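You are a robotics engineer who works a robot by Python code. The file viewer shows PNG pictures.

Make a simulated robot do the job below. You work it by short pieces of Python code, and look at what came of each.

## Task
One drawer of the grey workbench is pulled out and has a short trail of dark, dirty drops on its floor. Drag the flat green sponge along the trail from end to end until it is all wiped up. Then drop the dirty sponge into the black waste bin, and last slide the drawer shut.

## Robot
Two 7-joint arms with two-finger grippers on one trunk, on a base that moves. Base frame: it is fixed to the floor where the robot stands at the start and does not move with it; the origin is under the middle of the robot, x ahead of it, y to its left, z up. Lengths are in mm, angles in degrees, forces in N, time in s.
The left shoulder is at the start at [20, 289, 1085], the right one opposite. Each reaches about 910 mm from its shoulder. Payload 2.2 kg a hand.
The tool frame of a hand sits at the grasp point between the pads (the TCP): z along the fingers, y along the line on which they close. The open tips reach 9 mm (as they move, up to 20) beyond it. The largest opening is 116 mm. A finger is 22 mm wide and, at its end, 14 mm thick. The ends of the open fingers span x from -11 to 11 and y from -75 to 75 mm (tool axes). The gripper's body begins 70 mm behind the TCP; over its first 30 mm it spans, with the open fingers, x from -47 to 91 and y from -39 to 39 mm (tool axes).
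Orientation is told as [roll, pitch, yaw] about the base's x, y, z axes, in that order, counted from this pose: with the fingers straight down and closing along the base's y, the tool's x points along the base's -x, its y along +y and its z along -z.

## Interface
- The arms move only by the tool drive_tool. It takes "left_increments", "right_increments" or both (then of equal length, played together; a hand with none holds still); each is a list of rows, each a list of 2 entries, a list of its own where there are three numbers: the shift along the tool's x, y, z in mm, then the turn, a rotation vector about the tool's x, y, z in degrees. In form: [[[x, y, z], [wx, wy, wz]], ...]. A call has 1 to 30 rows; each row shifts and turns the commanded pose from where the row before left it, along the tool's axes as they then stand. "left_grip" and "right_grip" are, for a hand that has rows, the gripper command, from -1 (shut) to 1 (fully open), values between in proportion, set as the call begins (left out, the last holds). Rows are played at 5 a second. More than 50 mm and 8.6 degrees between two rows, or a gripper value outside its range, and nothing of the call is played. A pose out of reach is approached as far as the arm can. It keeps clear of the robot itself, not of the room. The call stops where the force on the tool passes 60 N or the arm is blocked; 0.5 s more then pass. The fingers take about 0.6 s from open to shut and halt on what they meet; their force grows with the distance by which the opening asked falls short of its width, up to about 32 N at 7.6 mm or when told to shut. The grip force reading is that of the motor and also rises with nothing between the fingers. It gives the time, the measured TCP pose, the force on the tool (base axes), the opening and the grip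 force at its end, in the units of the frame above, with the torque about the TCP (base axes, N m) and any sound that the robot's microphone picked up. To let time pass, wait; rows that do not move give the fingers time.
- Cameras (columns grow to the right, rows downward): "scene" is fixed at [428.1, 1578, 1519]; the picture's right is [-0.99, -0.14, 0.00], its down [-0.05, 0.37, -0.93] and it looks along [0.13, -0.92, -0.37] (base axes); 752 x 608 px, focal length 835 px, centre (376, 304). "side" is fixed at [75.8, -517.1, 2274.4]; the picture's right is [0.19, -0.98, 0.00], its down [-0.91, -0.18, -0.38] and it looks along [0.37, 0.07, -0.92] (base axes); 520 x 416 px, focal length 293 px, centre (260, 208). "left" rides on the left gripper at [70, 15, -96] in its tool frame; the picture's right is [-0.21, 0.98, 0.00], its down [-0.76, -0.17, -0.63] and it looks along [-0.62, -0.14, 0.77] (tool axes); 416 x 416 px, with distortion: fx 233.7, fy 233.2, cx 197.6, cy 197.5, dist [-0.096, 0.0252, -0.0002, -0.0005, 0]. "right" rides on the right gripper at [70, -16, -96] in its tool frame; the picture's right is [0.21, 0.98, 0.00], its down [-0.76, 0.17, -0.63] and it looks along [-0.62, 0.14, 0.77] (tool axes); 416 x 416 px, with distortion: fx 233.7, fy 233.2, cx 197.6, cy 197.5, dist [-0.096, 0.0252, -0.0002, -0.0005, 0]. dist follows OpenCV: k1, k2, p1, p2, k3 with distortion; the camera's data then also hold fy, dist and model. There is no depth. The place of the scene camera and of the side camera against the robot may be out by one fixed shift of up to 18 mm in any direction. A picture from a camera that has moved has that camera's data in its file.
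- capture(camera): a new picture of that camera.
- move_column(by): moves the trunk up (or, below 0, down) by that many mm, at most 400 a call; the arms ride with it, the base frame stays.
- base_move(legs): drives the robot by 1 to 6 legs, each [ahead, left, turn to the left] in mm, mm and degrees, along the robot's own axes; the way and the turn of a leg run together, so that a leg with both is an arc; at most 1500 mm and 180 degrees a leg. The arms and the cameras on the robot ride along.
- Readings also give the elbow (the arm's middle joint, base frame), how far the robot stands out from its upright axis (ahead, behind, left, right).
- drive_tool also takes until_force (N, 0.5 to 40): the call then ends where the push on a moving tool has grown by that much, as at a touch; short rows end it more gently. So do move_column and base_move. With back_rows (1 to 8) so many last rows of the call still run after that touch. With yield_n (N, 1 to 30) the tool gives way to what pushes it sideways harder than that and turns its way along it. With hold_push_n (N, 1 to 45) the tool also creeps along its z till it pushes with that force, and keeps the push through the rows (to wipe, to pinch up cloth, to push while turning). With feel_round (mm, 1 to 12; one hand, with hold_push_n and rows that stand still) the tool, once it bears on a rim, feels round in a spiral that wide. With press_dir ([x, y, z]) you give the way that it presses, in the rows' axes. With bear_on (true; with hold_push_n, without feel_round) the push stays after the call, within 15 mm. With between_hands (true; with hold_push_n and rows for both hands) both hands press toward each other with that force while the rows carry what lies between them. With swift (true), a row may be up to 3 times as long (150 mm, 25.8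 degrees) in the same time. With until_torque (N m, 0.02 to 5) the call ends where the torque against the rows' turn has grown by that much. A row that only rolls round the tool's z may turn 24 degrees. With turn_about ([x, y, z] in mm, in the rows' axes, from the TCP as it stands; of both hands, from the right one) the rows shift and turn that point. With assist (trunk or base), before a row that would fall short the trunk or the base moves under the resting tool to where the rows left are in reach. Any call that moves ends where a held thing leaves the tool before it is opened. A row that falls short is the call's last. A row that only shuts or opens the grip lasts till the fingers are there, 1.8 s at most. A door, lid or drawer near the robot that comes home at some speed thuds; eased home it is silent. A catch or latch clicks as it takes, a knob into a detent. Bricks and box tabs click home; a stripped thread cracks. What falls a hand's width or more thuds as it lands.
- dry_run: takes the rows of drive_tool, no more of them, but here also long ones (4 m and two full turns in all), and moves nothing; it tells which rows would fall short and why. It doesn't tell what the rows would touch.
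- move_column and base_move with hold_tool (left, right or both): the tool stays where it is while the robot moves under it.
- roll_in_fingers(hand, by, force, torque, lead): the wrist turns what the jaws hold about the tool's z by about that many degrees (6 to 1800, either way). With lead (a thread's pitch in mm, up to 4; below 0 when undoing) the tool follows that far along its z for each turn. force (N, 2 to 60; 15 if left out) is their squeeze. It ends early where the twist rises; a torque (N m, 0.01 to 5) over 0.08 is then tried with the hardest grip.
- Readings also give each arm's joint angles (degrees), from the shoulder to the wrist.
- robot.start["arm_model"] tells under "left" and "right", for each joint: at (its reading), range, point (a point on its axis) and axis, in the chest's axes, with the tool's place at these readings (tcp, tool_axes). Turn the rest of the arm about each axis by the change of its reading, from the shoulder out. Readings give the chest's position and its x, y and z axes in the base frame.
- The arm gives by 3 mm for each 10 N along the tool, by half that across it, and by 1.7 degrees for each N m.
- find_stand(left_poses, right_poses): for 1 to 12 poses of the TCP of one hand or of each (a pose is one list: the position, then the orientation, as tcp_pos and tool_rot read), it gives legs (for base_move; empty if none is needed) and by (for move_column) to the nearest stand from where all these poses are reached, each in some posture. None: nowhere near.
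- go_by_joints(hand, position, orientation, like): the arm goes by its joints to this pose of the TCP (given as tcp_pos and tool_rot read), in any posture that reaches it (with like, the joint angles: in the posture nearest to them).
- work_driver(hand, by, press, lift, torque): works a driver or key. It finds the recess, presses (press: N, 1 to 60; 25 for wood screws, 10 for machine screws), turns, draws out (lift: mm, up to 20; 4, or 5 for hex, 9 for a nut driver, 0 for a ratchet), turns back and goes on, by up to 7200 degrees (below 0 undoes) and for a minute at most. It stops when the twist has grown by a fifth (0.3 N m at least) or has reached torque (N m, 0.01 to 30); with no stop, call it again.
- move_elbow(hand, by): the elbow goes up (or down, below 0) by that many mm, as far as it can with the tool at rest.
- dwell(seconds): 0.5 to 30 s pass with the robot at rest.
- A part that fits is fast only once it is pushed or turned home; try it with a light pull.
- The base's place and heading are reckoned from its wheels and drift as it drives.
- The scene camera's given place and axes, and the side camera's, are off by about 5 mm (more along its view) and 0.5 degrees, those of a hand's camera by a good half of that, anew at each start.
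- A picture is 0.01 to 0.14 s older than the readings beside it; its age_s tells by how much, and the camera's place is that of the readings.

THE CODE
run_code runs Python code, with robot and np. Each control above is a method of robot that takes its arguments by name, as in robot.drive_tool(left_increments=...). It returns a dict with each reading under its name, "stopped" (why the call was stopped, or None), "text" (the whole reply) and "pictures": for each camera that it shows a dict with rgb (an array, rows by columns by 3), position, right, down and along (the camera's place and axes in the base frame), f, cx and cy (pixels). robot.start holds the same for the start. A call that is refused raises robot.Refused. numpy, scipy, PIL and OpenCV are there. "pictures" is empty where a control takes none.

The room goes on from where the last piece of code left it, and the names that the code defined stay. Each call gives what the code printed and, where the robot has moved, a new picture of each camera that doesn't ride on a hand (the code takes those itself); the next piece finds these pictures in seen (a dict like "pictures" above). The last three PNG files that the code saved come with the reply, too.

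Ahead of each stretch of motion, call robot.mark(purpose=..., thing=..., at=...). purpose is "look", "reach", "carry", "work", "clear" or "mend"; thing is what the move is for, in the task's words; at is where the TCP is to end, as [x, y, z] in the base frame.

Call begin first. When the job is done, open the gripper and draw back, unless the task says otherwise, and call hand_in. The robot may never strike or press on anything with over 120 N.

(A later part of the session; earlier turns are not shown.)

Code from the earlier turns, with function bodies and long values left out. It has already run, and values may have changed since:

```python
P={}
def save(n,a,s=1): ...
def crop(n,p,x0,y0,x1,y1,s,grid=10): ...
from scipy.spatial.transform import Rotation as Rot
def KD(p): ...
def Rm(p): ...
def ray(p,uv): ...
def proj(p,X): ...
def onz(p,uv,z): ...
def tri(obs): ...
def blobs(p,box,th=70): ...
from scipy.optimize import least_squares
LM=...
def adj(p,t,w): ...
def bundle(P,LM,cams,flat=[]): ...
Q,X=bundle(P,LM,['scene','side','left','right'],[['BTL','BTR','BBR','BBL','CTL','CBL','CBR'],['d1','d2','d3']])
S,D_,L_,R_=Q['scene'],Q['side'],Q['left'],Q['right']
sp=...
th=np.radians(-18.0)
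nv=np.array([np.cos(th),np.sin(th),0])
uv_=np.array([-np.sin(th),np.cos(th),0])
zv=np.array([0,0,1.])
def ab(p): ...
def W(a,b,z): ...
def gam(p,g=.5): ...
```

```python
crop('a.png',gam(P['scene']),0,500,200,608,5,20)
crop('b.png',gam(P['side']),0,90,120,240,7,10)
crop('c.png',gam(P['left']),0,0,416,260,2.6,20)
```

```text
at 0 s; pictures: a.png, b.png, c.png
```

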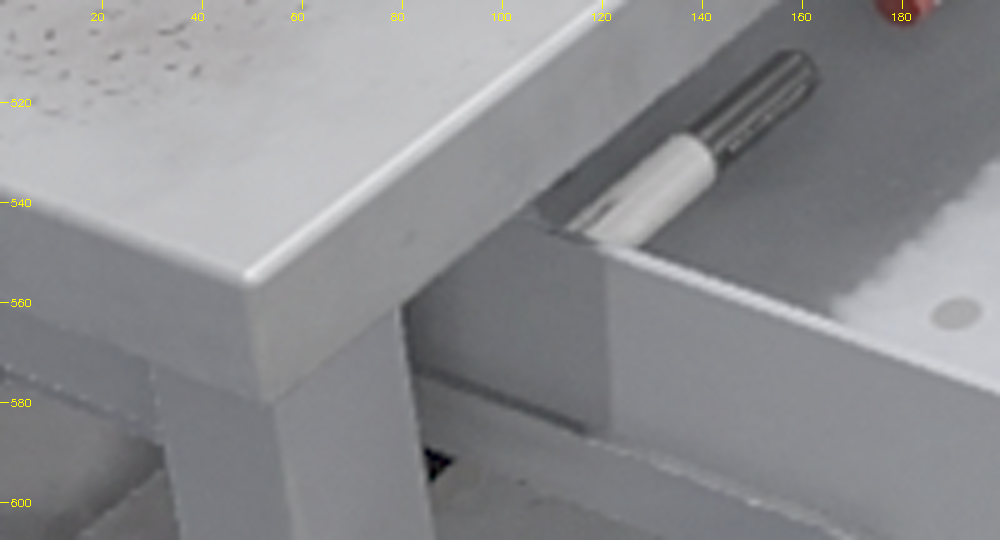

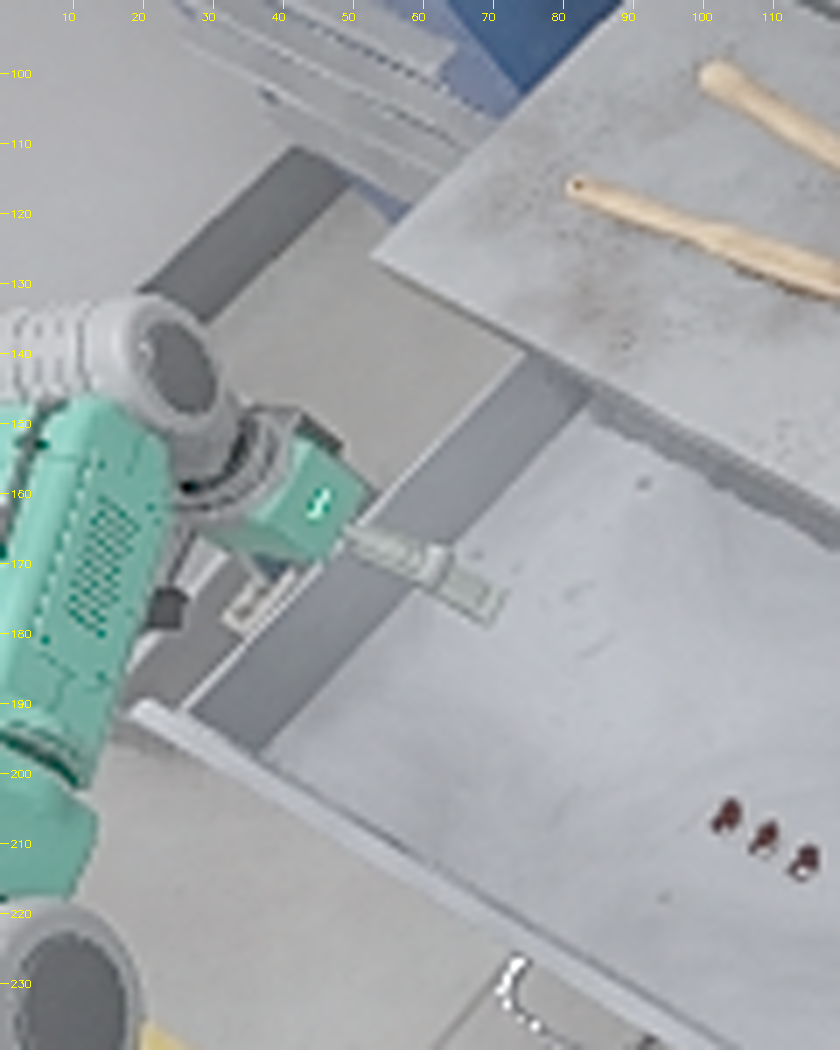

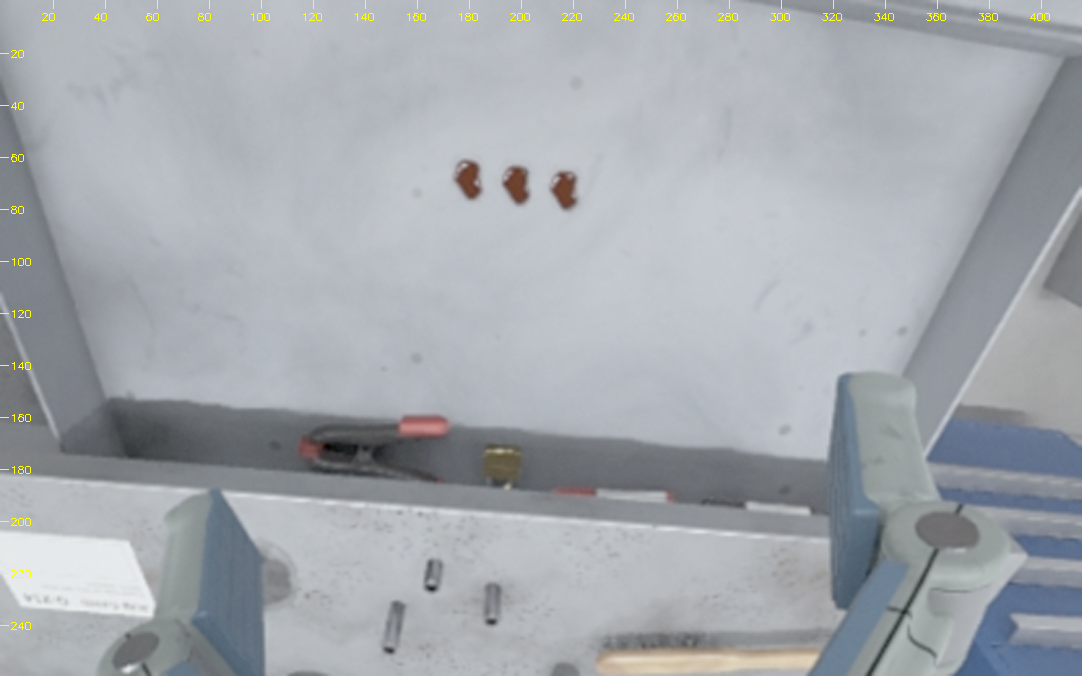

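```python
for uv in [(168,350),(150,345),(138,345),(80,333),(0,330),(100,416),(97,378),(140,395)]:
    print(uv,[onz(D_,uv,z).round()[:2] for z in (900,1000,1100,1200,1300,1400,1500)])
print('leg foot',ab(onz(D_,(321,297),0)),'shelf',[ab(onz(D_,(270,265),z)) for z in (150,200,250)])
R0=np.diag([-1.,1,-1])
def Rt(rpy): return Rot.from_euler('xyz',rpy,degrees=True).as_matrix()@R0
def rpy(R): return Rot.from_matrix(R@R0.T).as_euler('xyz',degrees=True)
def Rz(d): return Rot.from_euler('z',d,degrees=True).as_matrix()
def rows_from(p,R,poses):
    rows=[]
    for q,Rq in poses:
        rows.append([(R.T@(np.array(q)-p)).tolist(),Rot.from_matrix(R.T@Rq).as_rotvec(degrees=True).tolist()])
        p,R=np.array(q,float),Rq
    return rows
def now(h='left'):
    r=robot.capture(camera='scene'); return np.array(r[h+'_tcp_pos'],float),Rt(r[h+'_tool_rot']),r
def dry_at(stand,poses):
    p,R,r=now(); x,y,h=r['robot x, y, heading']
    c=W(stand[0],stand[1],0); T=Rz(h-stand[2])
    pp=[(T@(np.array(q)-c)+[x,y,0],T@Rq) for q,Rq in poses]
    return robot.dry_run(left_increments=rows_from(p,R,pp))
SP=np.array([1035.5,-11.7,930])
seq=[(SP+[0,0,110],Rt([0,0,-65])),(SP,Rt([0,0,-65])),(SP+[0,0,120],Rt([0,0,-65])),(W(420,460,1030),Rt([0,0,-18])),(W(360,470,775),Rt([0,0,-18])),(W(360,670,775),Rt([0,0,-18])),(W(360,670,1000),Rt([0,0,-18]))]
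for st in [(265,-100,-33),(265,-150,-36),(290,-100,-25)]:
    print(st,dry_at(st,seq)['text'])
crop('a.png',gam(P['side'],.9),0,240,240,416,5,20)
```

```text
(168, 350) [array([ -81., -159.]), array([ -70., -186.]), array([ -58., -212.]), array([ -47., -239.]), array([ -35., -265.]), array([ -24., -292.]), array([ -12., -318.])]
(150, 345) [array([-78., -78.]), array([ -67., -110.]), array([ -55., -143.]), array([ -44., -175.]), array([ -33., -208.]), array([ -21., -240.]), array([ -10., -272.])]
(138, 345) [array([-88., -28.]), array([-76., -64.]), array([ -64., -100.]), array([ -52., -136.]), array([ -40., -172.]), array([ -28., -208.]), array([ -16., -244.])]
(80, 333) [array([-92., 234.]), array([-80., 179.]), array([-67., 123.]), array([-55.,  68.]), array([-43.,  13.]), array([-30., -42.]), array([-18., -97.])]
(0, 330) [array([-148.,  578.]), array([-131.,  498.]), array([-115.,  418.]), array([-99., 338.]), array([-82., 257.]), array([-66., 177.]), array([-50.,  97.])]
(100, 416) [array([-357.,   30.]), array([-325.,  -10.]), array([-294.,  -51.]), array([-262.,  -91.]), array([-230., -131.]), array([-199., -171.]), array([-167., -212.])]
(97, 378) [array([-237.,   94.]), array([-214.,   49.]), array([-191.,    4.]), array([-168.,  -41.]), array([-145.,  -86.]), array([-123., -131.]), array([-100., -176.])]
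(140, 395) [array([-259., -100.]), array([-235., -130.]), array([-210., -161.]), array([-186., -192.]), array([-161., -223.]), array([-137., -254.]), array([-112., -284.])]
leg foot [ 646.4 -767.     0. ] shelf [array([ 642.1, -331.1,  150. ]), array([ 632.5, -334.4,  200. ]), array([ 622.9, -337.8,  250. ])]
Traceback (most recent call last):
  File "code8", line 25, in <module>
    print(st,dry_at(st,seq)['text'])
             ~~~~~~^^^^^^^^
  File "code8", line 18, in dry_at
    p,R,r=now(); x,y,h=r['robot x, y, heading']
          ~~~^^
  File "code8", line 16, in now
    r=robot.capture(camera='scene'); return np.array(r[h+'_tcp_pos'],float),Rt(r[h+'_tool_rot']),r
                                                     ~^^^^^^^^^^^^^^
KeyError: 'left_tcp_pos'
at 0 s; pictures: none, as the robot has not moved
```

```python
last=dict(robot.start)
def now(h='left'):
    return np.array(last[h+'_tcp_pos'],float),Rt(last[h+'_tool_rot']),last
for st in [(265,-100,-33),(265,-150,-36),(290,-100,-25)]:
    print(st,dry_at(st,seq))
crop('a.png',gam(P['side'],.9),0,240,240,416,5,20)
crop('b.png',gam(P['scene'],.9),620,0,752,360,3,20)
```

```text
(265, -100, -33) {'stopped': None, 'text': 'every row is in reach', 'every row is in reach': '', 'pictures': {}}
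(265, -150, -36) {'stopped': None, 'text': 'every row is in reach', 'every row is in reach': '', 'pictures': {}}
(290, -100, -25) {'stopped': None, 'text': 'left hand would fall short: row 5 (row 5: joint 1, 7 at its end (1 is at the shoulder); short by 30.0 mm and 0.0 degrees; another posture of the arm reaches the last pose; with assist the robot looks for a place from which the rows are in reach)', 'left hand would fall short': 'row 5 (row 5: joint 1, 7 at its end (1 is at the shoulder); short by 30.0 mm and 0.0 degrees; another posture of the arm reaches the last pose; with assist the robot looks for a place from which the rows are in reach)', 'pictures': {}}
at 0 s; pictures: scene, side, a.png, b.png
```

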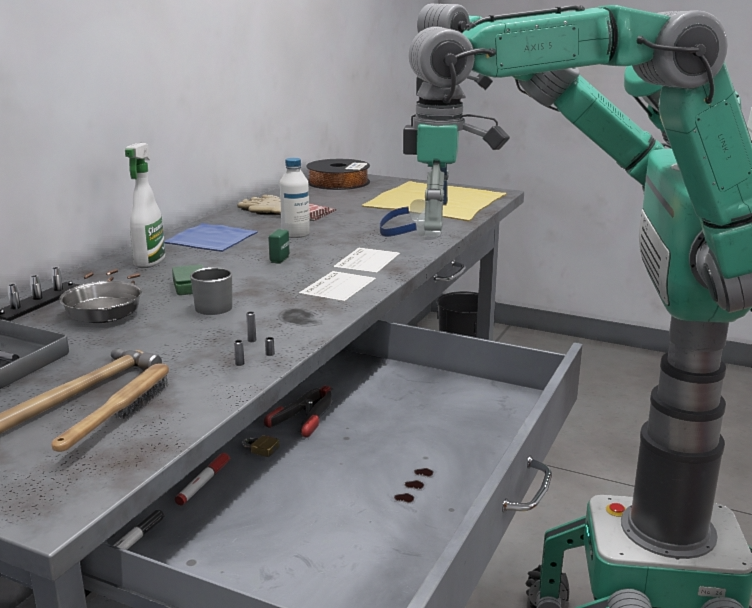

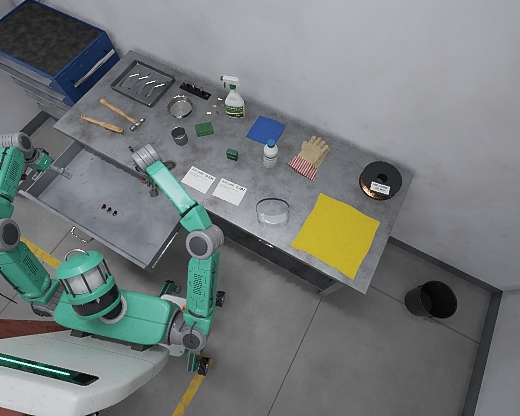

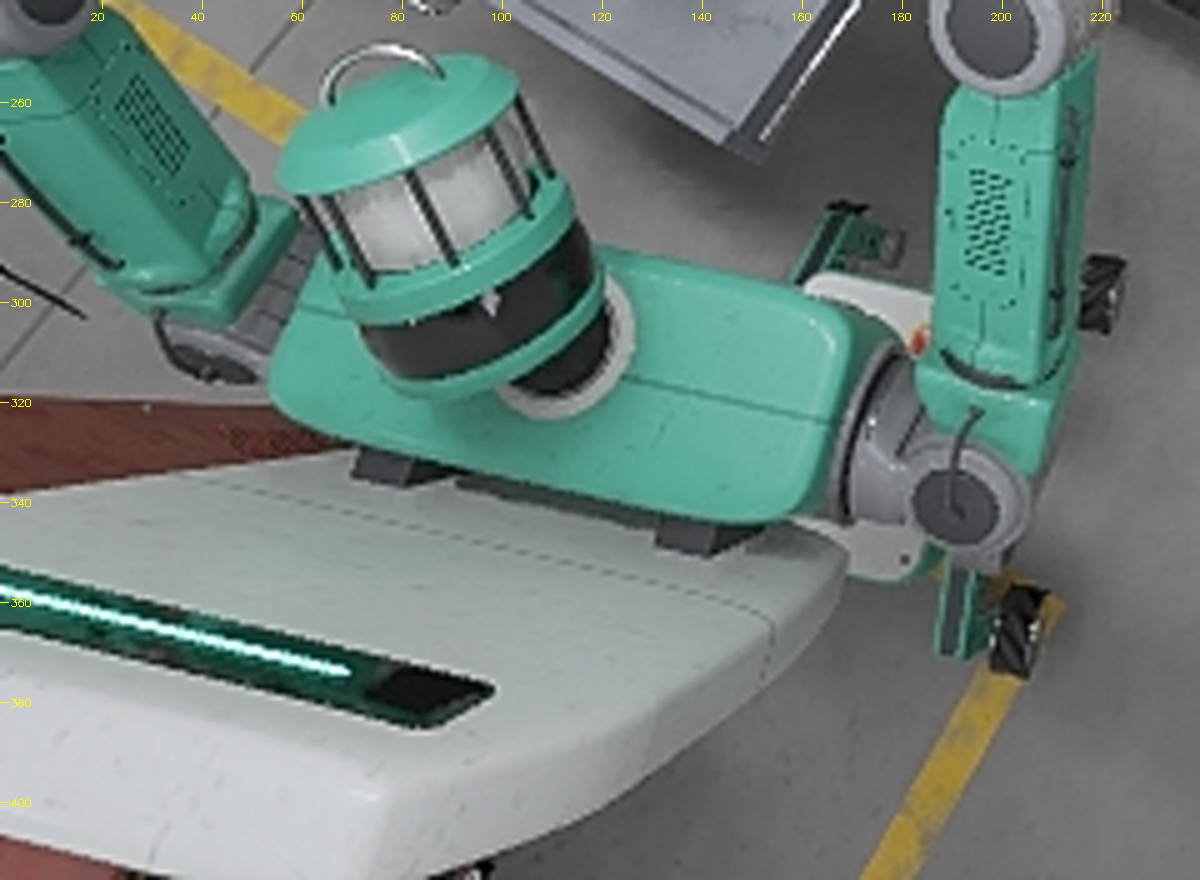

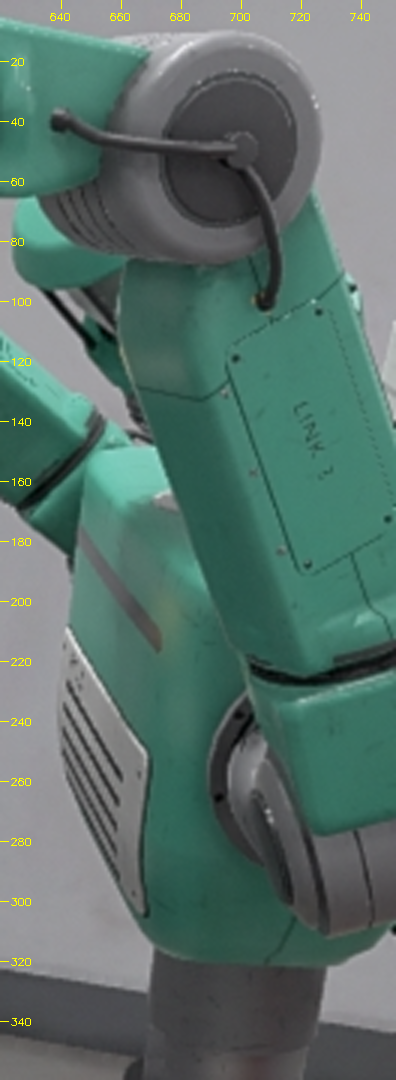

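```python
seq=[(SP+[-10,0,110],Rt([0,0,-65])),(SP,Rt([0,0,-65])),(SP+[-10,0,110],Rt([0,0,-65])),(W(750,470,1040),Rt([0,0,-48])),(W(450,660,1000),Rt([0,0,-25])),(W(360,680,880),Rt([0,0,-18])),(W(360,680,770),Rt([0,0,-18])),(W(360,460,770),Rt([0,0,-18])),(W(360,460,1000),Rt([0,0,-18]))]
for st in [(250,-150,-36),(230,-150,-36),(210,-150,-36),(190,-150,-36),(250,-120,-36),(250,-90,-36),(250,-180,-36),(250,-210,-36),(275,-150,-36),(240,-150,-42),(210,-150,-42)]:
    print(st,dry_at(st,seq)['text'])
```

```text
(250, -150, -36) every row is in reach
(230, -150, -36) every row is in reach
(210, -150, -36) every row is in reach
(190, -150, -36) left hand would fall short: row 1, 2, 3 (row 1: the arm is stretched; short by 29.0 mm and 3.0 degrees; another posture of the arm reaches the last pose; with assist the robot looks for a place from which the rows are in reach)
(250, -120, -36) every row is in reach
(250, -90, -36) every row is in reach
(250, -180, -36) every row is in reach
(250, -210, -36) every row is in reach
(275, -150, -36) every row is in reach
(240, -150, -42) every row is in reach
(210, -150, -42) every row is in reach
at 0 s; pictures: scene, side
```

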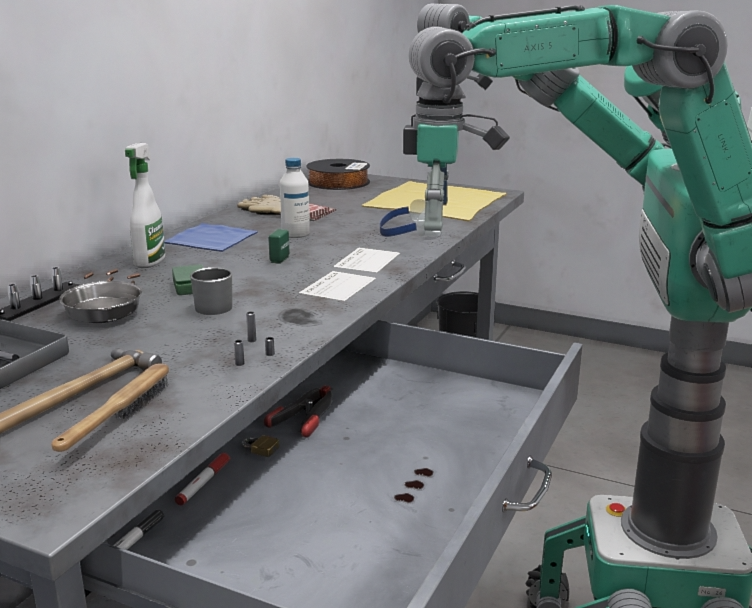

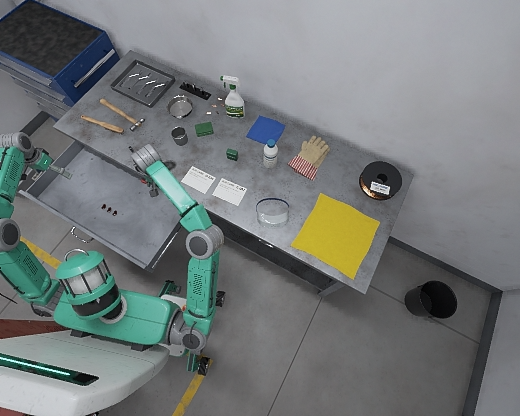

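```python
def leg_to(cur,tgt):
    d=Rz(-cur[2])[:2,:2]@(np.array(tgt[:2])-cur[:2]); t=tgt[2]-cur[2]
    k=np.sinc(np.radians(t)/2/np.pi)
    v=Rz(-t/2)[:2,:2]@d/k
    return [float(v[0]),float(v[1]),float(t)]
def tcp_after(tgt,h='left'):
    cur=last['robot x, y, heading']; p=np.array(last[h+'_tcp_pos'],float)
    return (Rz(tgt[2]-cur[2])@(p-[cur[0],cur[1],0])+[tgt[0],tgt[1],0]).round().tolist()
def upd(r,show=True):
    last.update({k:v for k,v in r.items() if k!='pictures'})
    if show: print(r['text'])
    return r
c=W(240,-150,0); tgt=[c[0],c[1],-36]
leg=leg_to(last['robot x, y, heading'],tgt); print(leg,tcp_after(tgt))
robot.mark(purpose='reach',thing='flat green sponge',at=tcp_after(tgt))
r=upd(robot.base_move(legs=[leg]))
pl=robot.capture(camera='left')['pictures']['left']; save('l.png',pl['rgb'],2)
```

```text
[243.74364642109836, -148.53769016399107, -35.9] [838.0, -155.0, 1203.0]
time_s: 2.7
left_tcp_pos: [840.9, -155.5, 1201.5]
left_tool_rot: [-0.1, 0.1, -36.1]
left_contact_force: [-0.2, 0.4, -0.1]
left_torque: [0.01, -0.01, 0.0]
left_width: 114.6
left_gripper_force: 0.1
left_joint angles: [160.3, 3.3, -18.9, 76.0, 3.4, -84.1, -19.3]
left_elbow: [512.2, -57.1, 1414.7]
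right_tcp_pos: [579.6, -557.0, 1216.6]
right_tool_rot: [-0.1, 0.1, -36.0]
right_contact_force: [0.3, 0.0, -0.7]
right_torque: [-0.03, -0.03, -0.02]
right_width: 114.2
right_gripper_force: 0.0
right_joint angles: [129.9, 4.6, 79.3, 56.1, 127.2, 106.3, -126.8]
right_elbow: [264.2, -624.2, 1316.6]
trunk travel left (down, up): [-228.0, 262.0]
robot x, y, heading: [190.2, -214.0, -36.2]
stands out: [573.0, 308.0, 506.0, 363.0]
chest position: [192.2, -214.5, 1085.1]
chest axes: [[0.8094, -0.5872, -0.004], [0.5872, 0.8094, -0.0014], [0.0041, -0.0012, 1.0]]
at 3 s; pictures: scene, side, l.png
```

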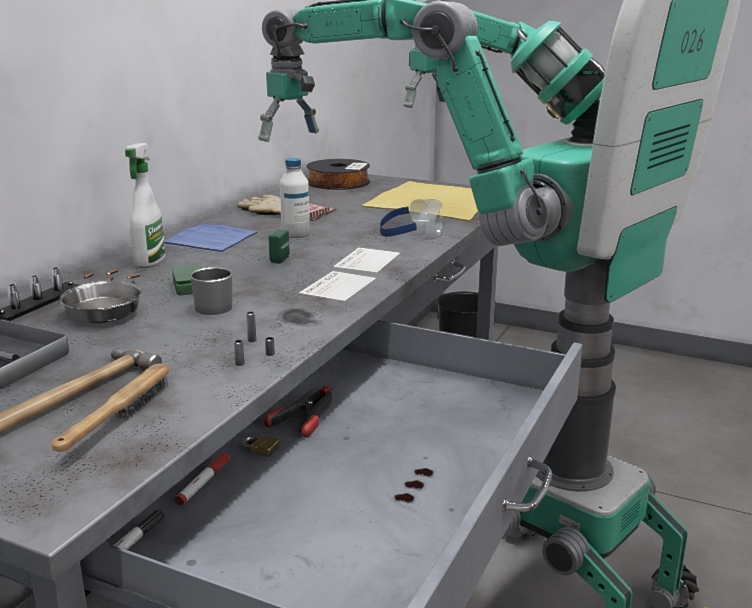

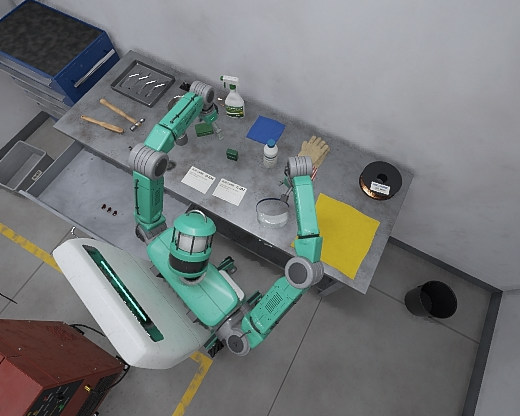

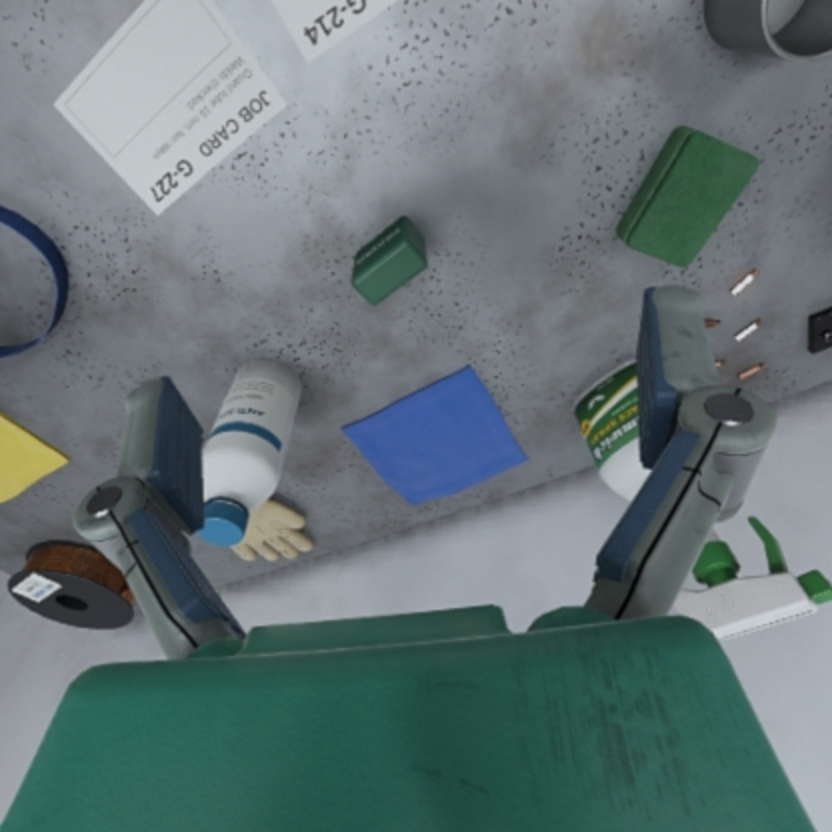

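```python
side1=seen['side']; scene1=seen['scene']
for k,uv in [('CTL',(143,52)),('CBR',(27,51.5)),('BTR',(154,31))]:
    print(k,onz(pl,uv,901.9).round(1),X[k], onz(pl,uv,898).round(1))
cs=[onz(pl,uv,933) for uv in [(380,80),(342,134),(314,121.5),(347,64)]]
print(np.round(cs,1),np.mean(cs,0))
crop('a.png',pl,295,50,395,145,9,10)
crop('b.png',gam(side1,.7),0,280,220,416,5,10)
```

```text
CTL [ 759.4 -188.3  901.9] [ 760.2 -180.8  901.9] [ 759.1 -189.1  898. ]
CBR [ 621.  -301.9  901.9] [ 620.7 -301.   901.9] [ 619.3 -303.8  898. ]
BTR [ 755.9 -155.4  901.9] [ 755.7 -150.1  901.9] [ 755.6 -155.9  898. ]
[[1043.5   29.1  933. ]
 [1081.4  -55.7  933. ]
 [1025.6  -77.8  933. ]
 [ 985.8    3.6  933. ]] [1034.0670837   -25.20060052  933.        ]
at 3 s; pictures: a.png, b.png
```

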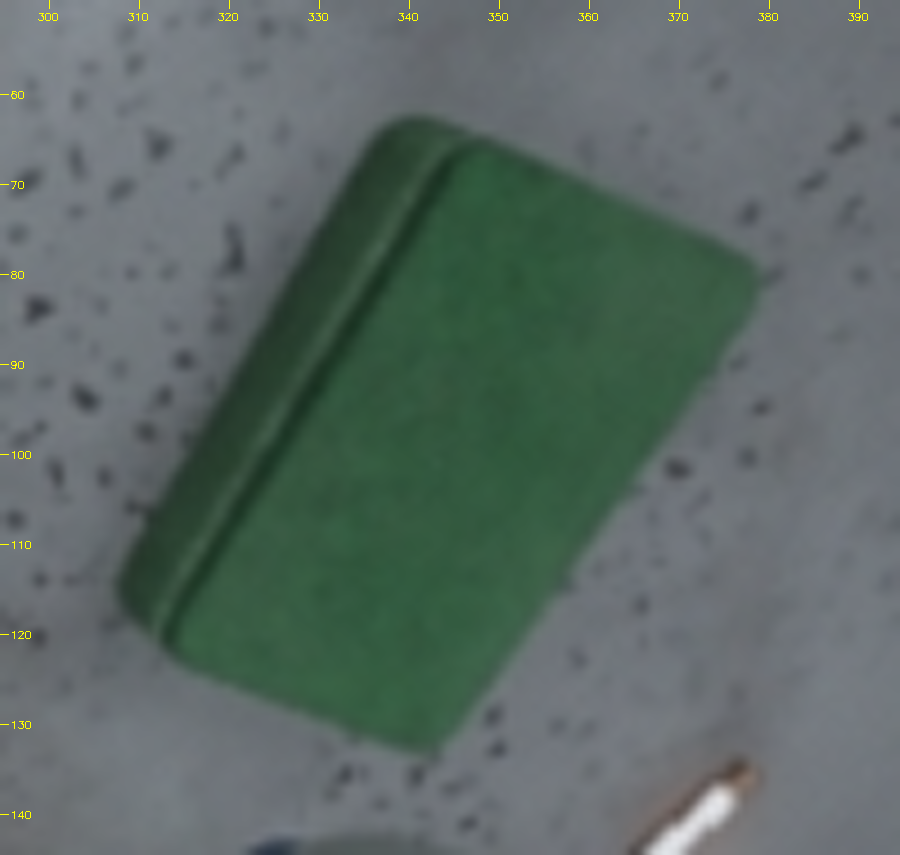

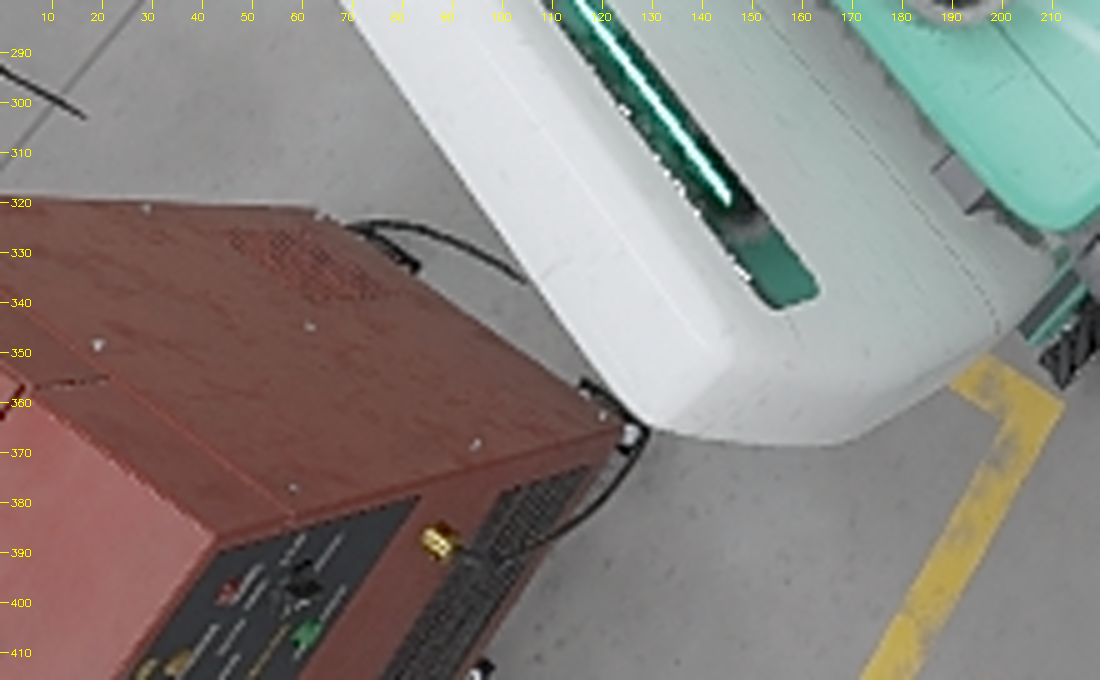

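```python
from scipy.spatial.transform import Slerp
from scipy.interpolate import PchipInterpolator
def plan(way,h='left',step=42,ang=7,start=None,ease=2):
    p,R=start if start else now(h)[:2]
    ps=np.array([p]+[w[0] for w in way],float); Rs=Rot.from_matrix([R]+[w[1] for w in way])
    seg=[max(np.linalg.norm(ps[i+1]-ps[i])/step,np.degrees((Rs[i].inv()*Rs[i+1]).magnitude())/ang,1e-3) for i in range(len(way))]
    s=np.r_[0,np.cumsum(seg)]
    fp=PchipInterpolator(s,ps); fr=Slerp(s,Rs)
    ss=np.linspace(0,s[-1],400); pp=fp(ss); rr=fr(np.clip(ss,0,s[-1]))
    c=np.r_[0,np.cumsum(np.maximum(np.linalg.norm(np.diff(pp,axis=0),axis=1)/step,np.degrees((rr[:-1].inv()*rr[1:]).magnitude())/ang))]
    n=2
    while True:
        i=np.arange(n); v=np.minimum(1,np.minimum(i+1,n-i)/(ease+1))
        if v.sum()>=c[-1]: break
        n+=1
    t=np.clip(np.interp(np.cumsum(v)/v.sum()*c[-1],c,ss),0,s[-1])
    return rows_from(p,R,[(fp(x),fr(x).as_matrix()) for x in t])
def go(way,grip=None,h='left',step=42,ang=7,ease=2,**kw):
    rows=plan(way,h,step,ang,ease=ease); assert len(rows)<=30,len(rows)
    a={h+'_increments':rows}
    d=robot.dry_run(**a)['text']
    if 'every row is in reach' not in d and 'assist' not in kw: print('DRY:',d); return None
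    if grip is not None: a[h+'_grip']=grip
    r=upd(robot.drive_tool(**a,**kw),False); brief(r,h); return r
def brief(r,h='left'):
    o='right' if h=='left' else 'left'
    print('\n'.join(l for l in r['text'].split('\n') if not l.startswith((o+'_','chest axes','stands out'))),'\nstopped:',r['stopped'])
SP=np.array([1034,-25,930.]); RG=Rt([0,0,-65])
robot.mark(purpose='reach',thing='flat green sponge',at=[1034,-25,1000])
r=go([(SP+[-25,-15,140],Rt([0,0,-61])),(SP+[0,0,70],RG)],grip=0.65)
pl2=robot.capture(camera='left')['pictures']['left']; crop('l.png',pl2,0,0,416,416,2.4,20)
```

```text
time_s: 5.9
left_tcp_pos: [1033.2, -25.7, 1003.4]
left_tool_rot: [0.0, 0.0, -64.8]
left_contact_force: [-0.6, 0.3, 1.0]
left_torque: [0.01, -0.02, 0.0]
left_width: 94.4
left_gripper_force: 0.0
left_joint angles: [129.5, 29.8, -13.3, 46.7, -7.7, -76.9, -58.9]
left_elbow: [695.4, 7.2, 1260.4]
left joints allow a turn about the tool's z of: [120.0, -250.0]
trunk travel left (down, up): [-228.0, 262.0]
robot x, y, heading: [190.3, -213.8, -36.2]
chest position: [192.4, -214.6, 1083.0] 
stopped: None
at 6 s; pictures: scene, side, l.png
```

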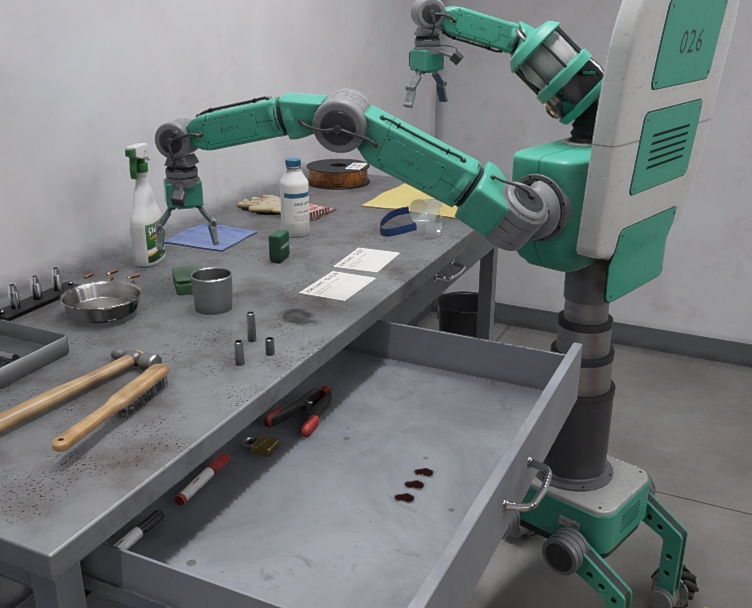

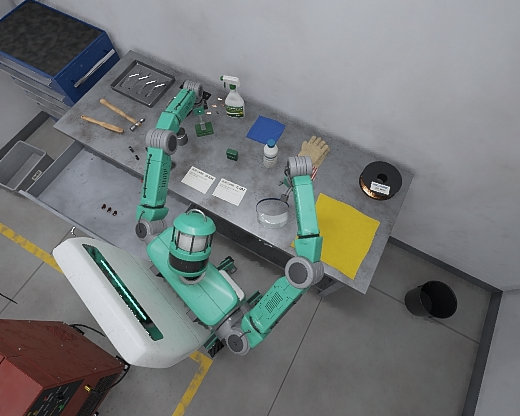

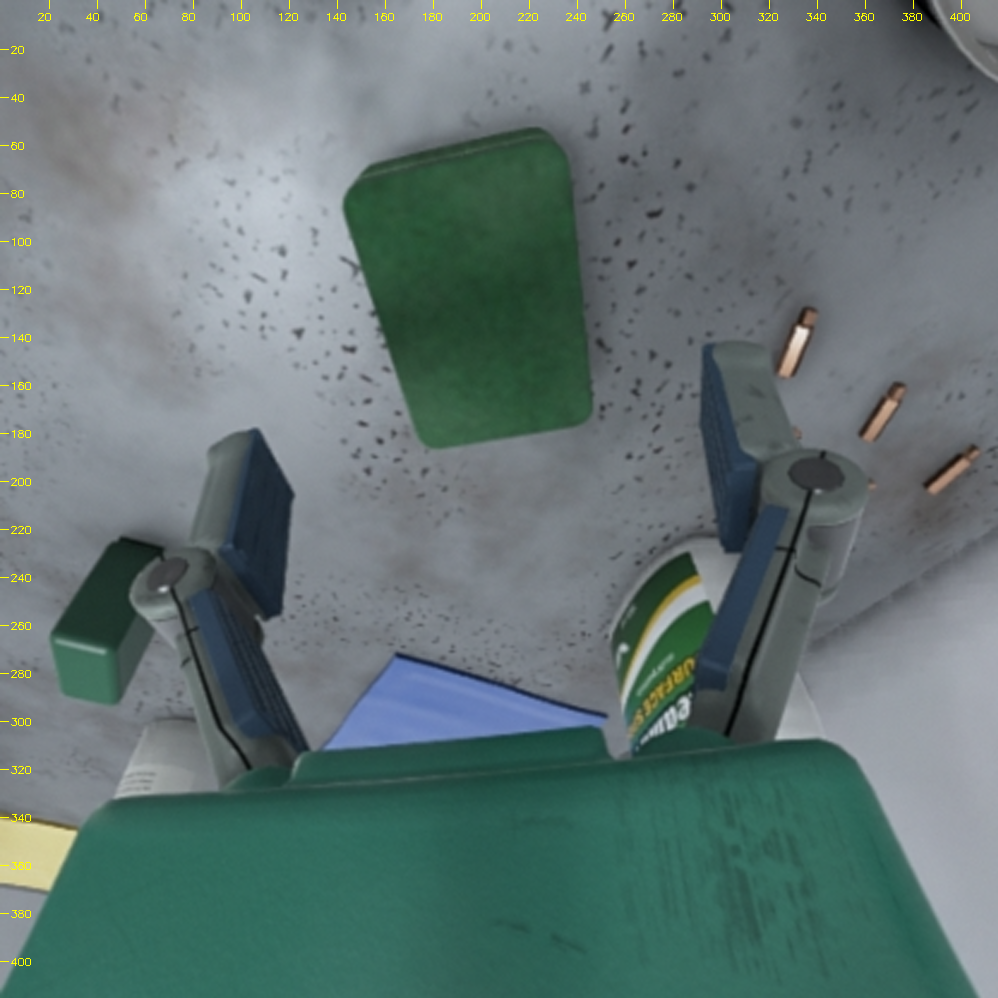

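```python
pr=[((381,79.5),(236,53.5)),((342,134.5),(247.5,176)),((313,122),(175.5,187.5)),((347,64),(140.5,78))]
cs=[tri([(pl,a),(pl2,b)]) for a,b in pr]
for c in cs: print(c)
print(np.mean([c[0] for c in cs],0))
c2=np.array([onz(pl2,b,932) for a,b in pr]); print(c2.round(1),c2.mean(0))
d=(c2[1]-c2[0])+(c2[2]-c2[3]); print(np.degrees(np.arctan2(d[1],d[0])))
for a,b in [((371.5,141),(332.5,142)),((374,165),(368,171)),((375,186),(397,195))]: print(tri([(pl,a),(pl2,b)]))
p,R,_=now()
for z in (9,13,17,20): print(z,proj(pl2,[p+R@[11,47,z],p+R@[11,-47,z],p+R@[-11,-47,z]]).round(1).tolist())
```

```text
(array([1046. ,   31.8,  929.7]), [[0.0, -0.2], [0.1, 0.3]])
(array([1085. ,  -55.8,  929.8]), [[0.0, 0.1], [-0.1, -0.1]])
(array([1025.5,  -79.6,  932.8]), [[0.0, 0.1], [-0.2, -0.2]])
(array([987.6,   4.3, 930. ]), [[-0.1, 0.2], [-0.2, -0.5]])
[1036.025  -24.825  930.575]
[[1045.5   32.2  932. ]
 [1084.2  -54.6  932. ]
 [1025.8  -80.4  932. ]
 [ 988.1    4.5  932. ]] [1035.89399623  -24.56241767  932.        ]
-65.99168281686148
(array([1162.1,  -17.7,  902.4]), [[-0.1, -0.2], [0.2, 0.2]])
(array([1218.3,  -37.2,  903.5]), [[-0.2, -0.3], [0.7, 0.5]])
(array([1278. ,  -57.9,  901.6]), [[-0.2, -0.2], [0.6, 0.3]])
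9 [[284.4, 145.4], [109.1, 179.4], [125.2, 208.5]]
13 [[282.1, 141.8], [111.1, 175.3], [126.7, 204.2]]
17 [[279.9, 138.5], [113.1, 171.5], [128.1, 200.0]]
20 [[278.3, 136.0], [114.6, 168.7], [129.2, 197.0]]
at 6 s; pictures: none, as the robot has not moved
```

```python
G=np.array([1035.8,-24.6,927.]); RG=Rt([0,0,-66])
robot.mark(purpose='reach',thing='flat green sponge',at=G.tolist())
r=go([(G,RG)],step=25)
if r and not r['stopped'] and abs(r['left_tcp_pos'][2]-927)<3:
    r=upd(robot.drive_tool(left_increments=[[[0,0,0],[0,0,0]]],left_grip=-1),False); brief(r)
pl3=robot.capture(camera='left')['pictures']['left']; crop('l.png',pl3,0,0,416,416,2.4,20)
crop('a.png',robot.capture(camera='scene')['pictures']['scene'],130,200,260,320,7,10)
```

```text
time_s: 7.3
left_tcp_pos: [1034.6, -22.5, 926.1]
left_tool_rot: [0.1, 0.1, -66.0]
left_contact_force: [-0.4, -0.2, -0.4]
left_torque: [-0.01, 0.01, 0.02]
left_width: 94.4
left_gripper_force: 0.1
left_joint angles: [125.0, 31.3, -12.0, 51.6, -7.7, -67.7, -59.8]
left_elbow: [706.7, 7.0, 1238.9]
left joints allow a turn about the tool's z of: [120.0, -250.0]
trunk travel left (down, up): [-228.0, 262.0]
robot x, y, heading: [190.4, -213.7, -36.2]
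chest position: [192.7, -214.5, 1083.0] 
stopped: None
time_s: 10.5
left_tcp_pos: [1034.7, -22.6, 925.8]
left_tool_rot: [0.0, 0.2, -65.9]
left_contact_force: [0.1, -0.1, 0.0]
left_mean force: [-0.07, 0.14, 0.15]
left_torque: [0.02, 0.01, -0.01]
left_width: 16.2
left_gripper_force: 28.1
left_joint angles: [124.8, 31.4, -11.9, 51.2, -7.6, -68.1, -59.9]
left_elbow: [705.4, 6.7, 1234.3]
left joints allow a turn about the tool's z of: [120.0, -250.0]
trunk travel left (down, up): [-228.0, 262.0]
robot x, y, heading: [190.3, -213.8, -36.2]
chest position: [192.6, -214.6, 1083.0] 
stopped: None
at 11 s; pictures: scene, side, l.png, a.png
```

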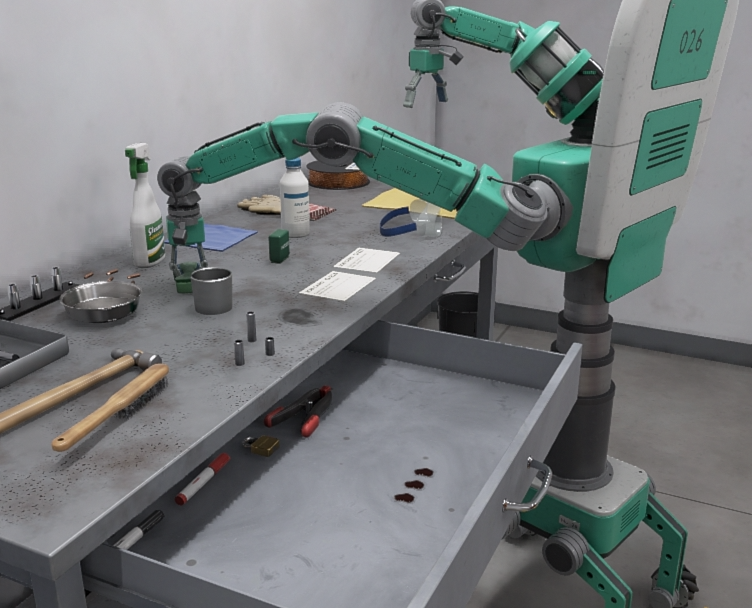

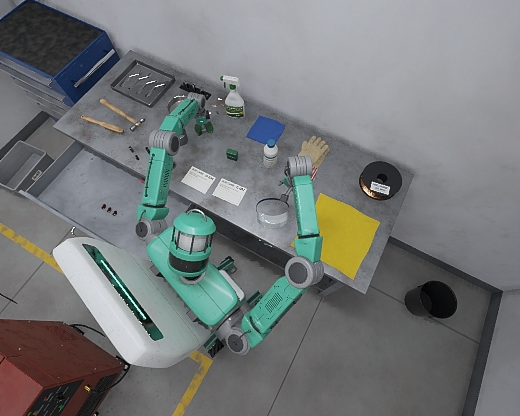

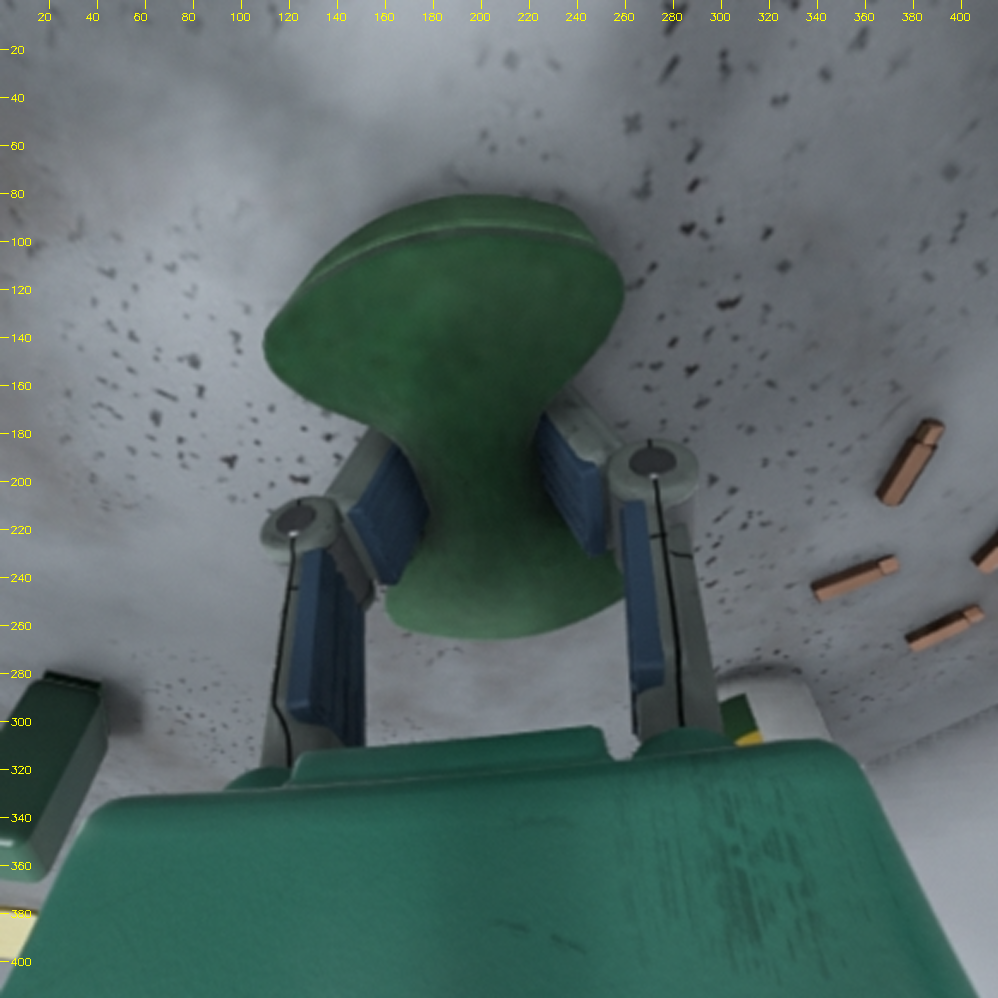

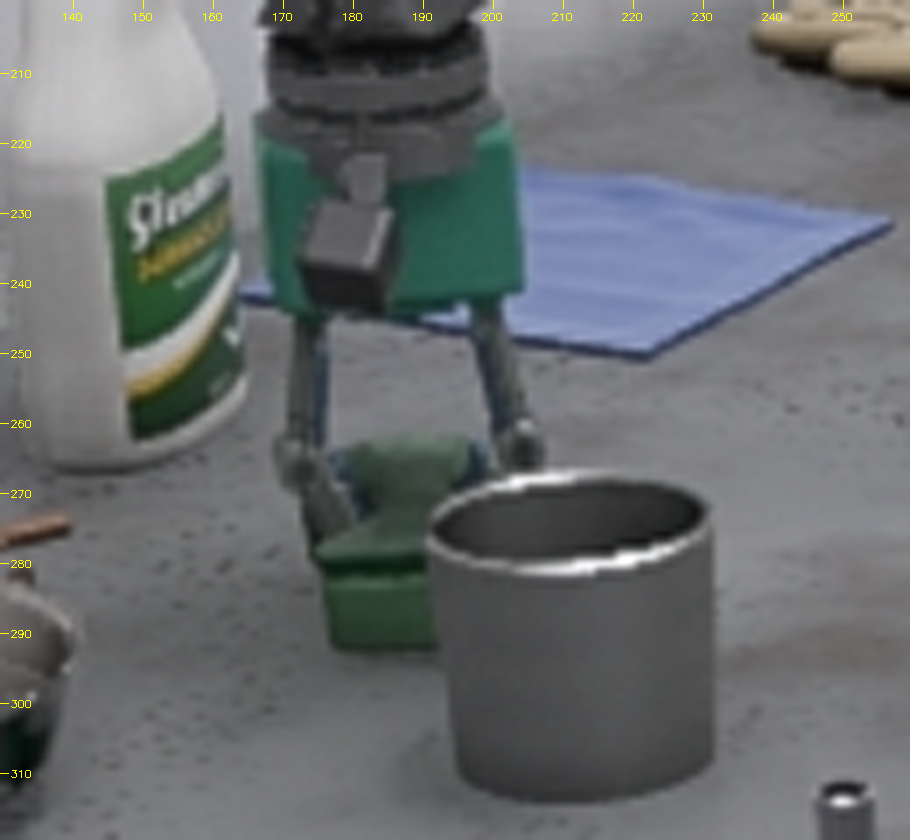

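```python
RW=Rt([0,0,-18.5]); p0=now()[0]
H=W(365,465,830)
robot.mark(purpose='carry',thing='flat green sponge',at=H.round().tolist())
r=go([(p0+[-8,0,65],RG),(W(900,310,1040),Rt([0,0,-61])),(W(620,410,1025),Rt([0,0,-42])),(W(420,460,950),Rt([0,0,-23])),(H,RW)],step=46)
pl4=robot.capture(camera='left')['pictures']['left']; crop('l.png',pl4,0,0,416,416,2.4,20)
sc4=robot.capture(camera='scene')['pictures']['scene']; crop('a.png',sc4,360,340,520,520,5,10)
```

```text
time_s: 15.7
left_tcp_pos: [492.4, 328.1, 829.4]
left_tool_rot: [-0.2, -0.1, -19.0]
left_contact_force: [0.0, -0.8, -0.2]
left_torque: [0.02, 0.0, -0.06]
left_width: 6.9
left_gripper_force: 14.8
left_joint angles: [156.4, 42.6, -102.9, 131.9, 73.6, -33.7, -154.6]
left_elbow: [608.7, 169.5, 1317.5]
left joints allow a turn about the tool's z of: [20.0, -330.0]
trunk travel left (down, up): [-228.0, 262.0]
robot x, y, heading: [190.3, -213.8, -36.2]
chest position: [191.3, -212.3, 1083.8] 
stopped: None
at 16 s; pictures: scene, side, l.png, a.png
```

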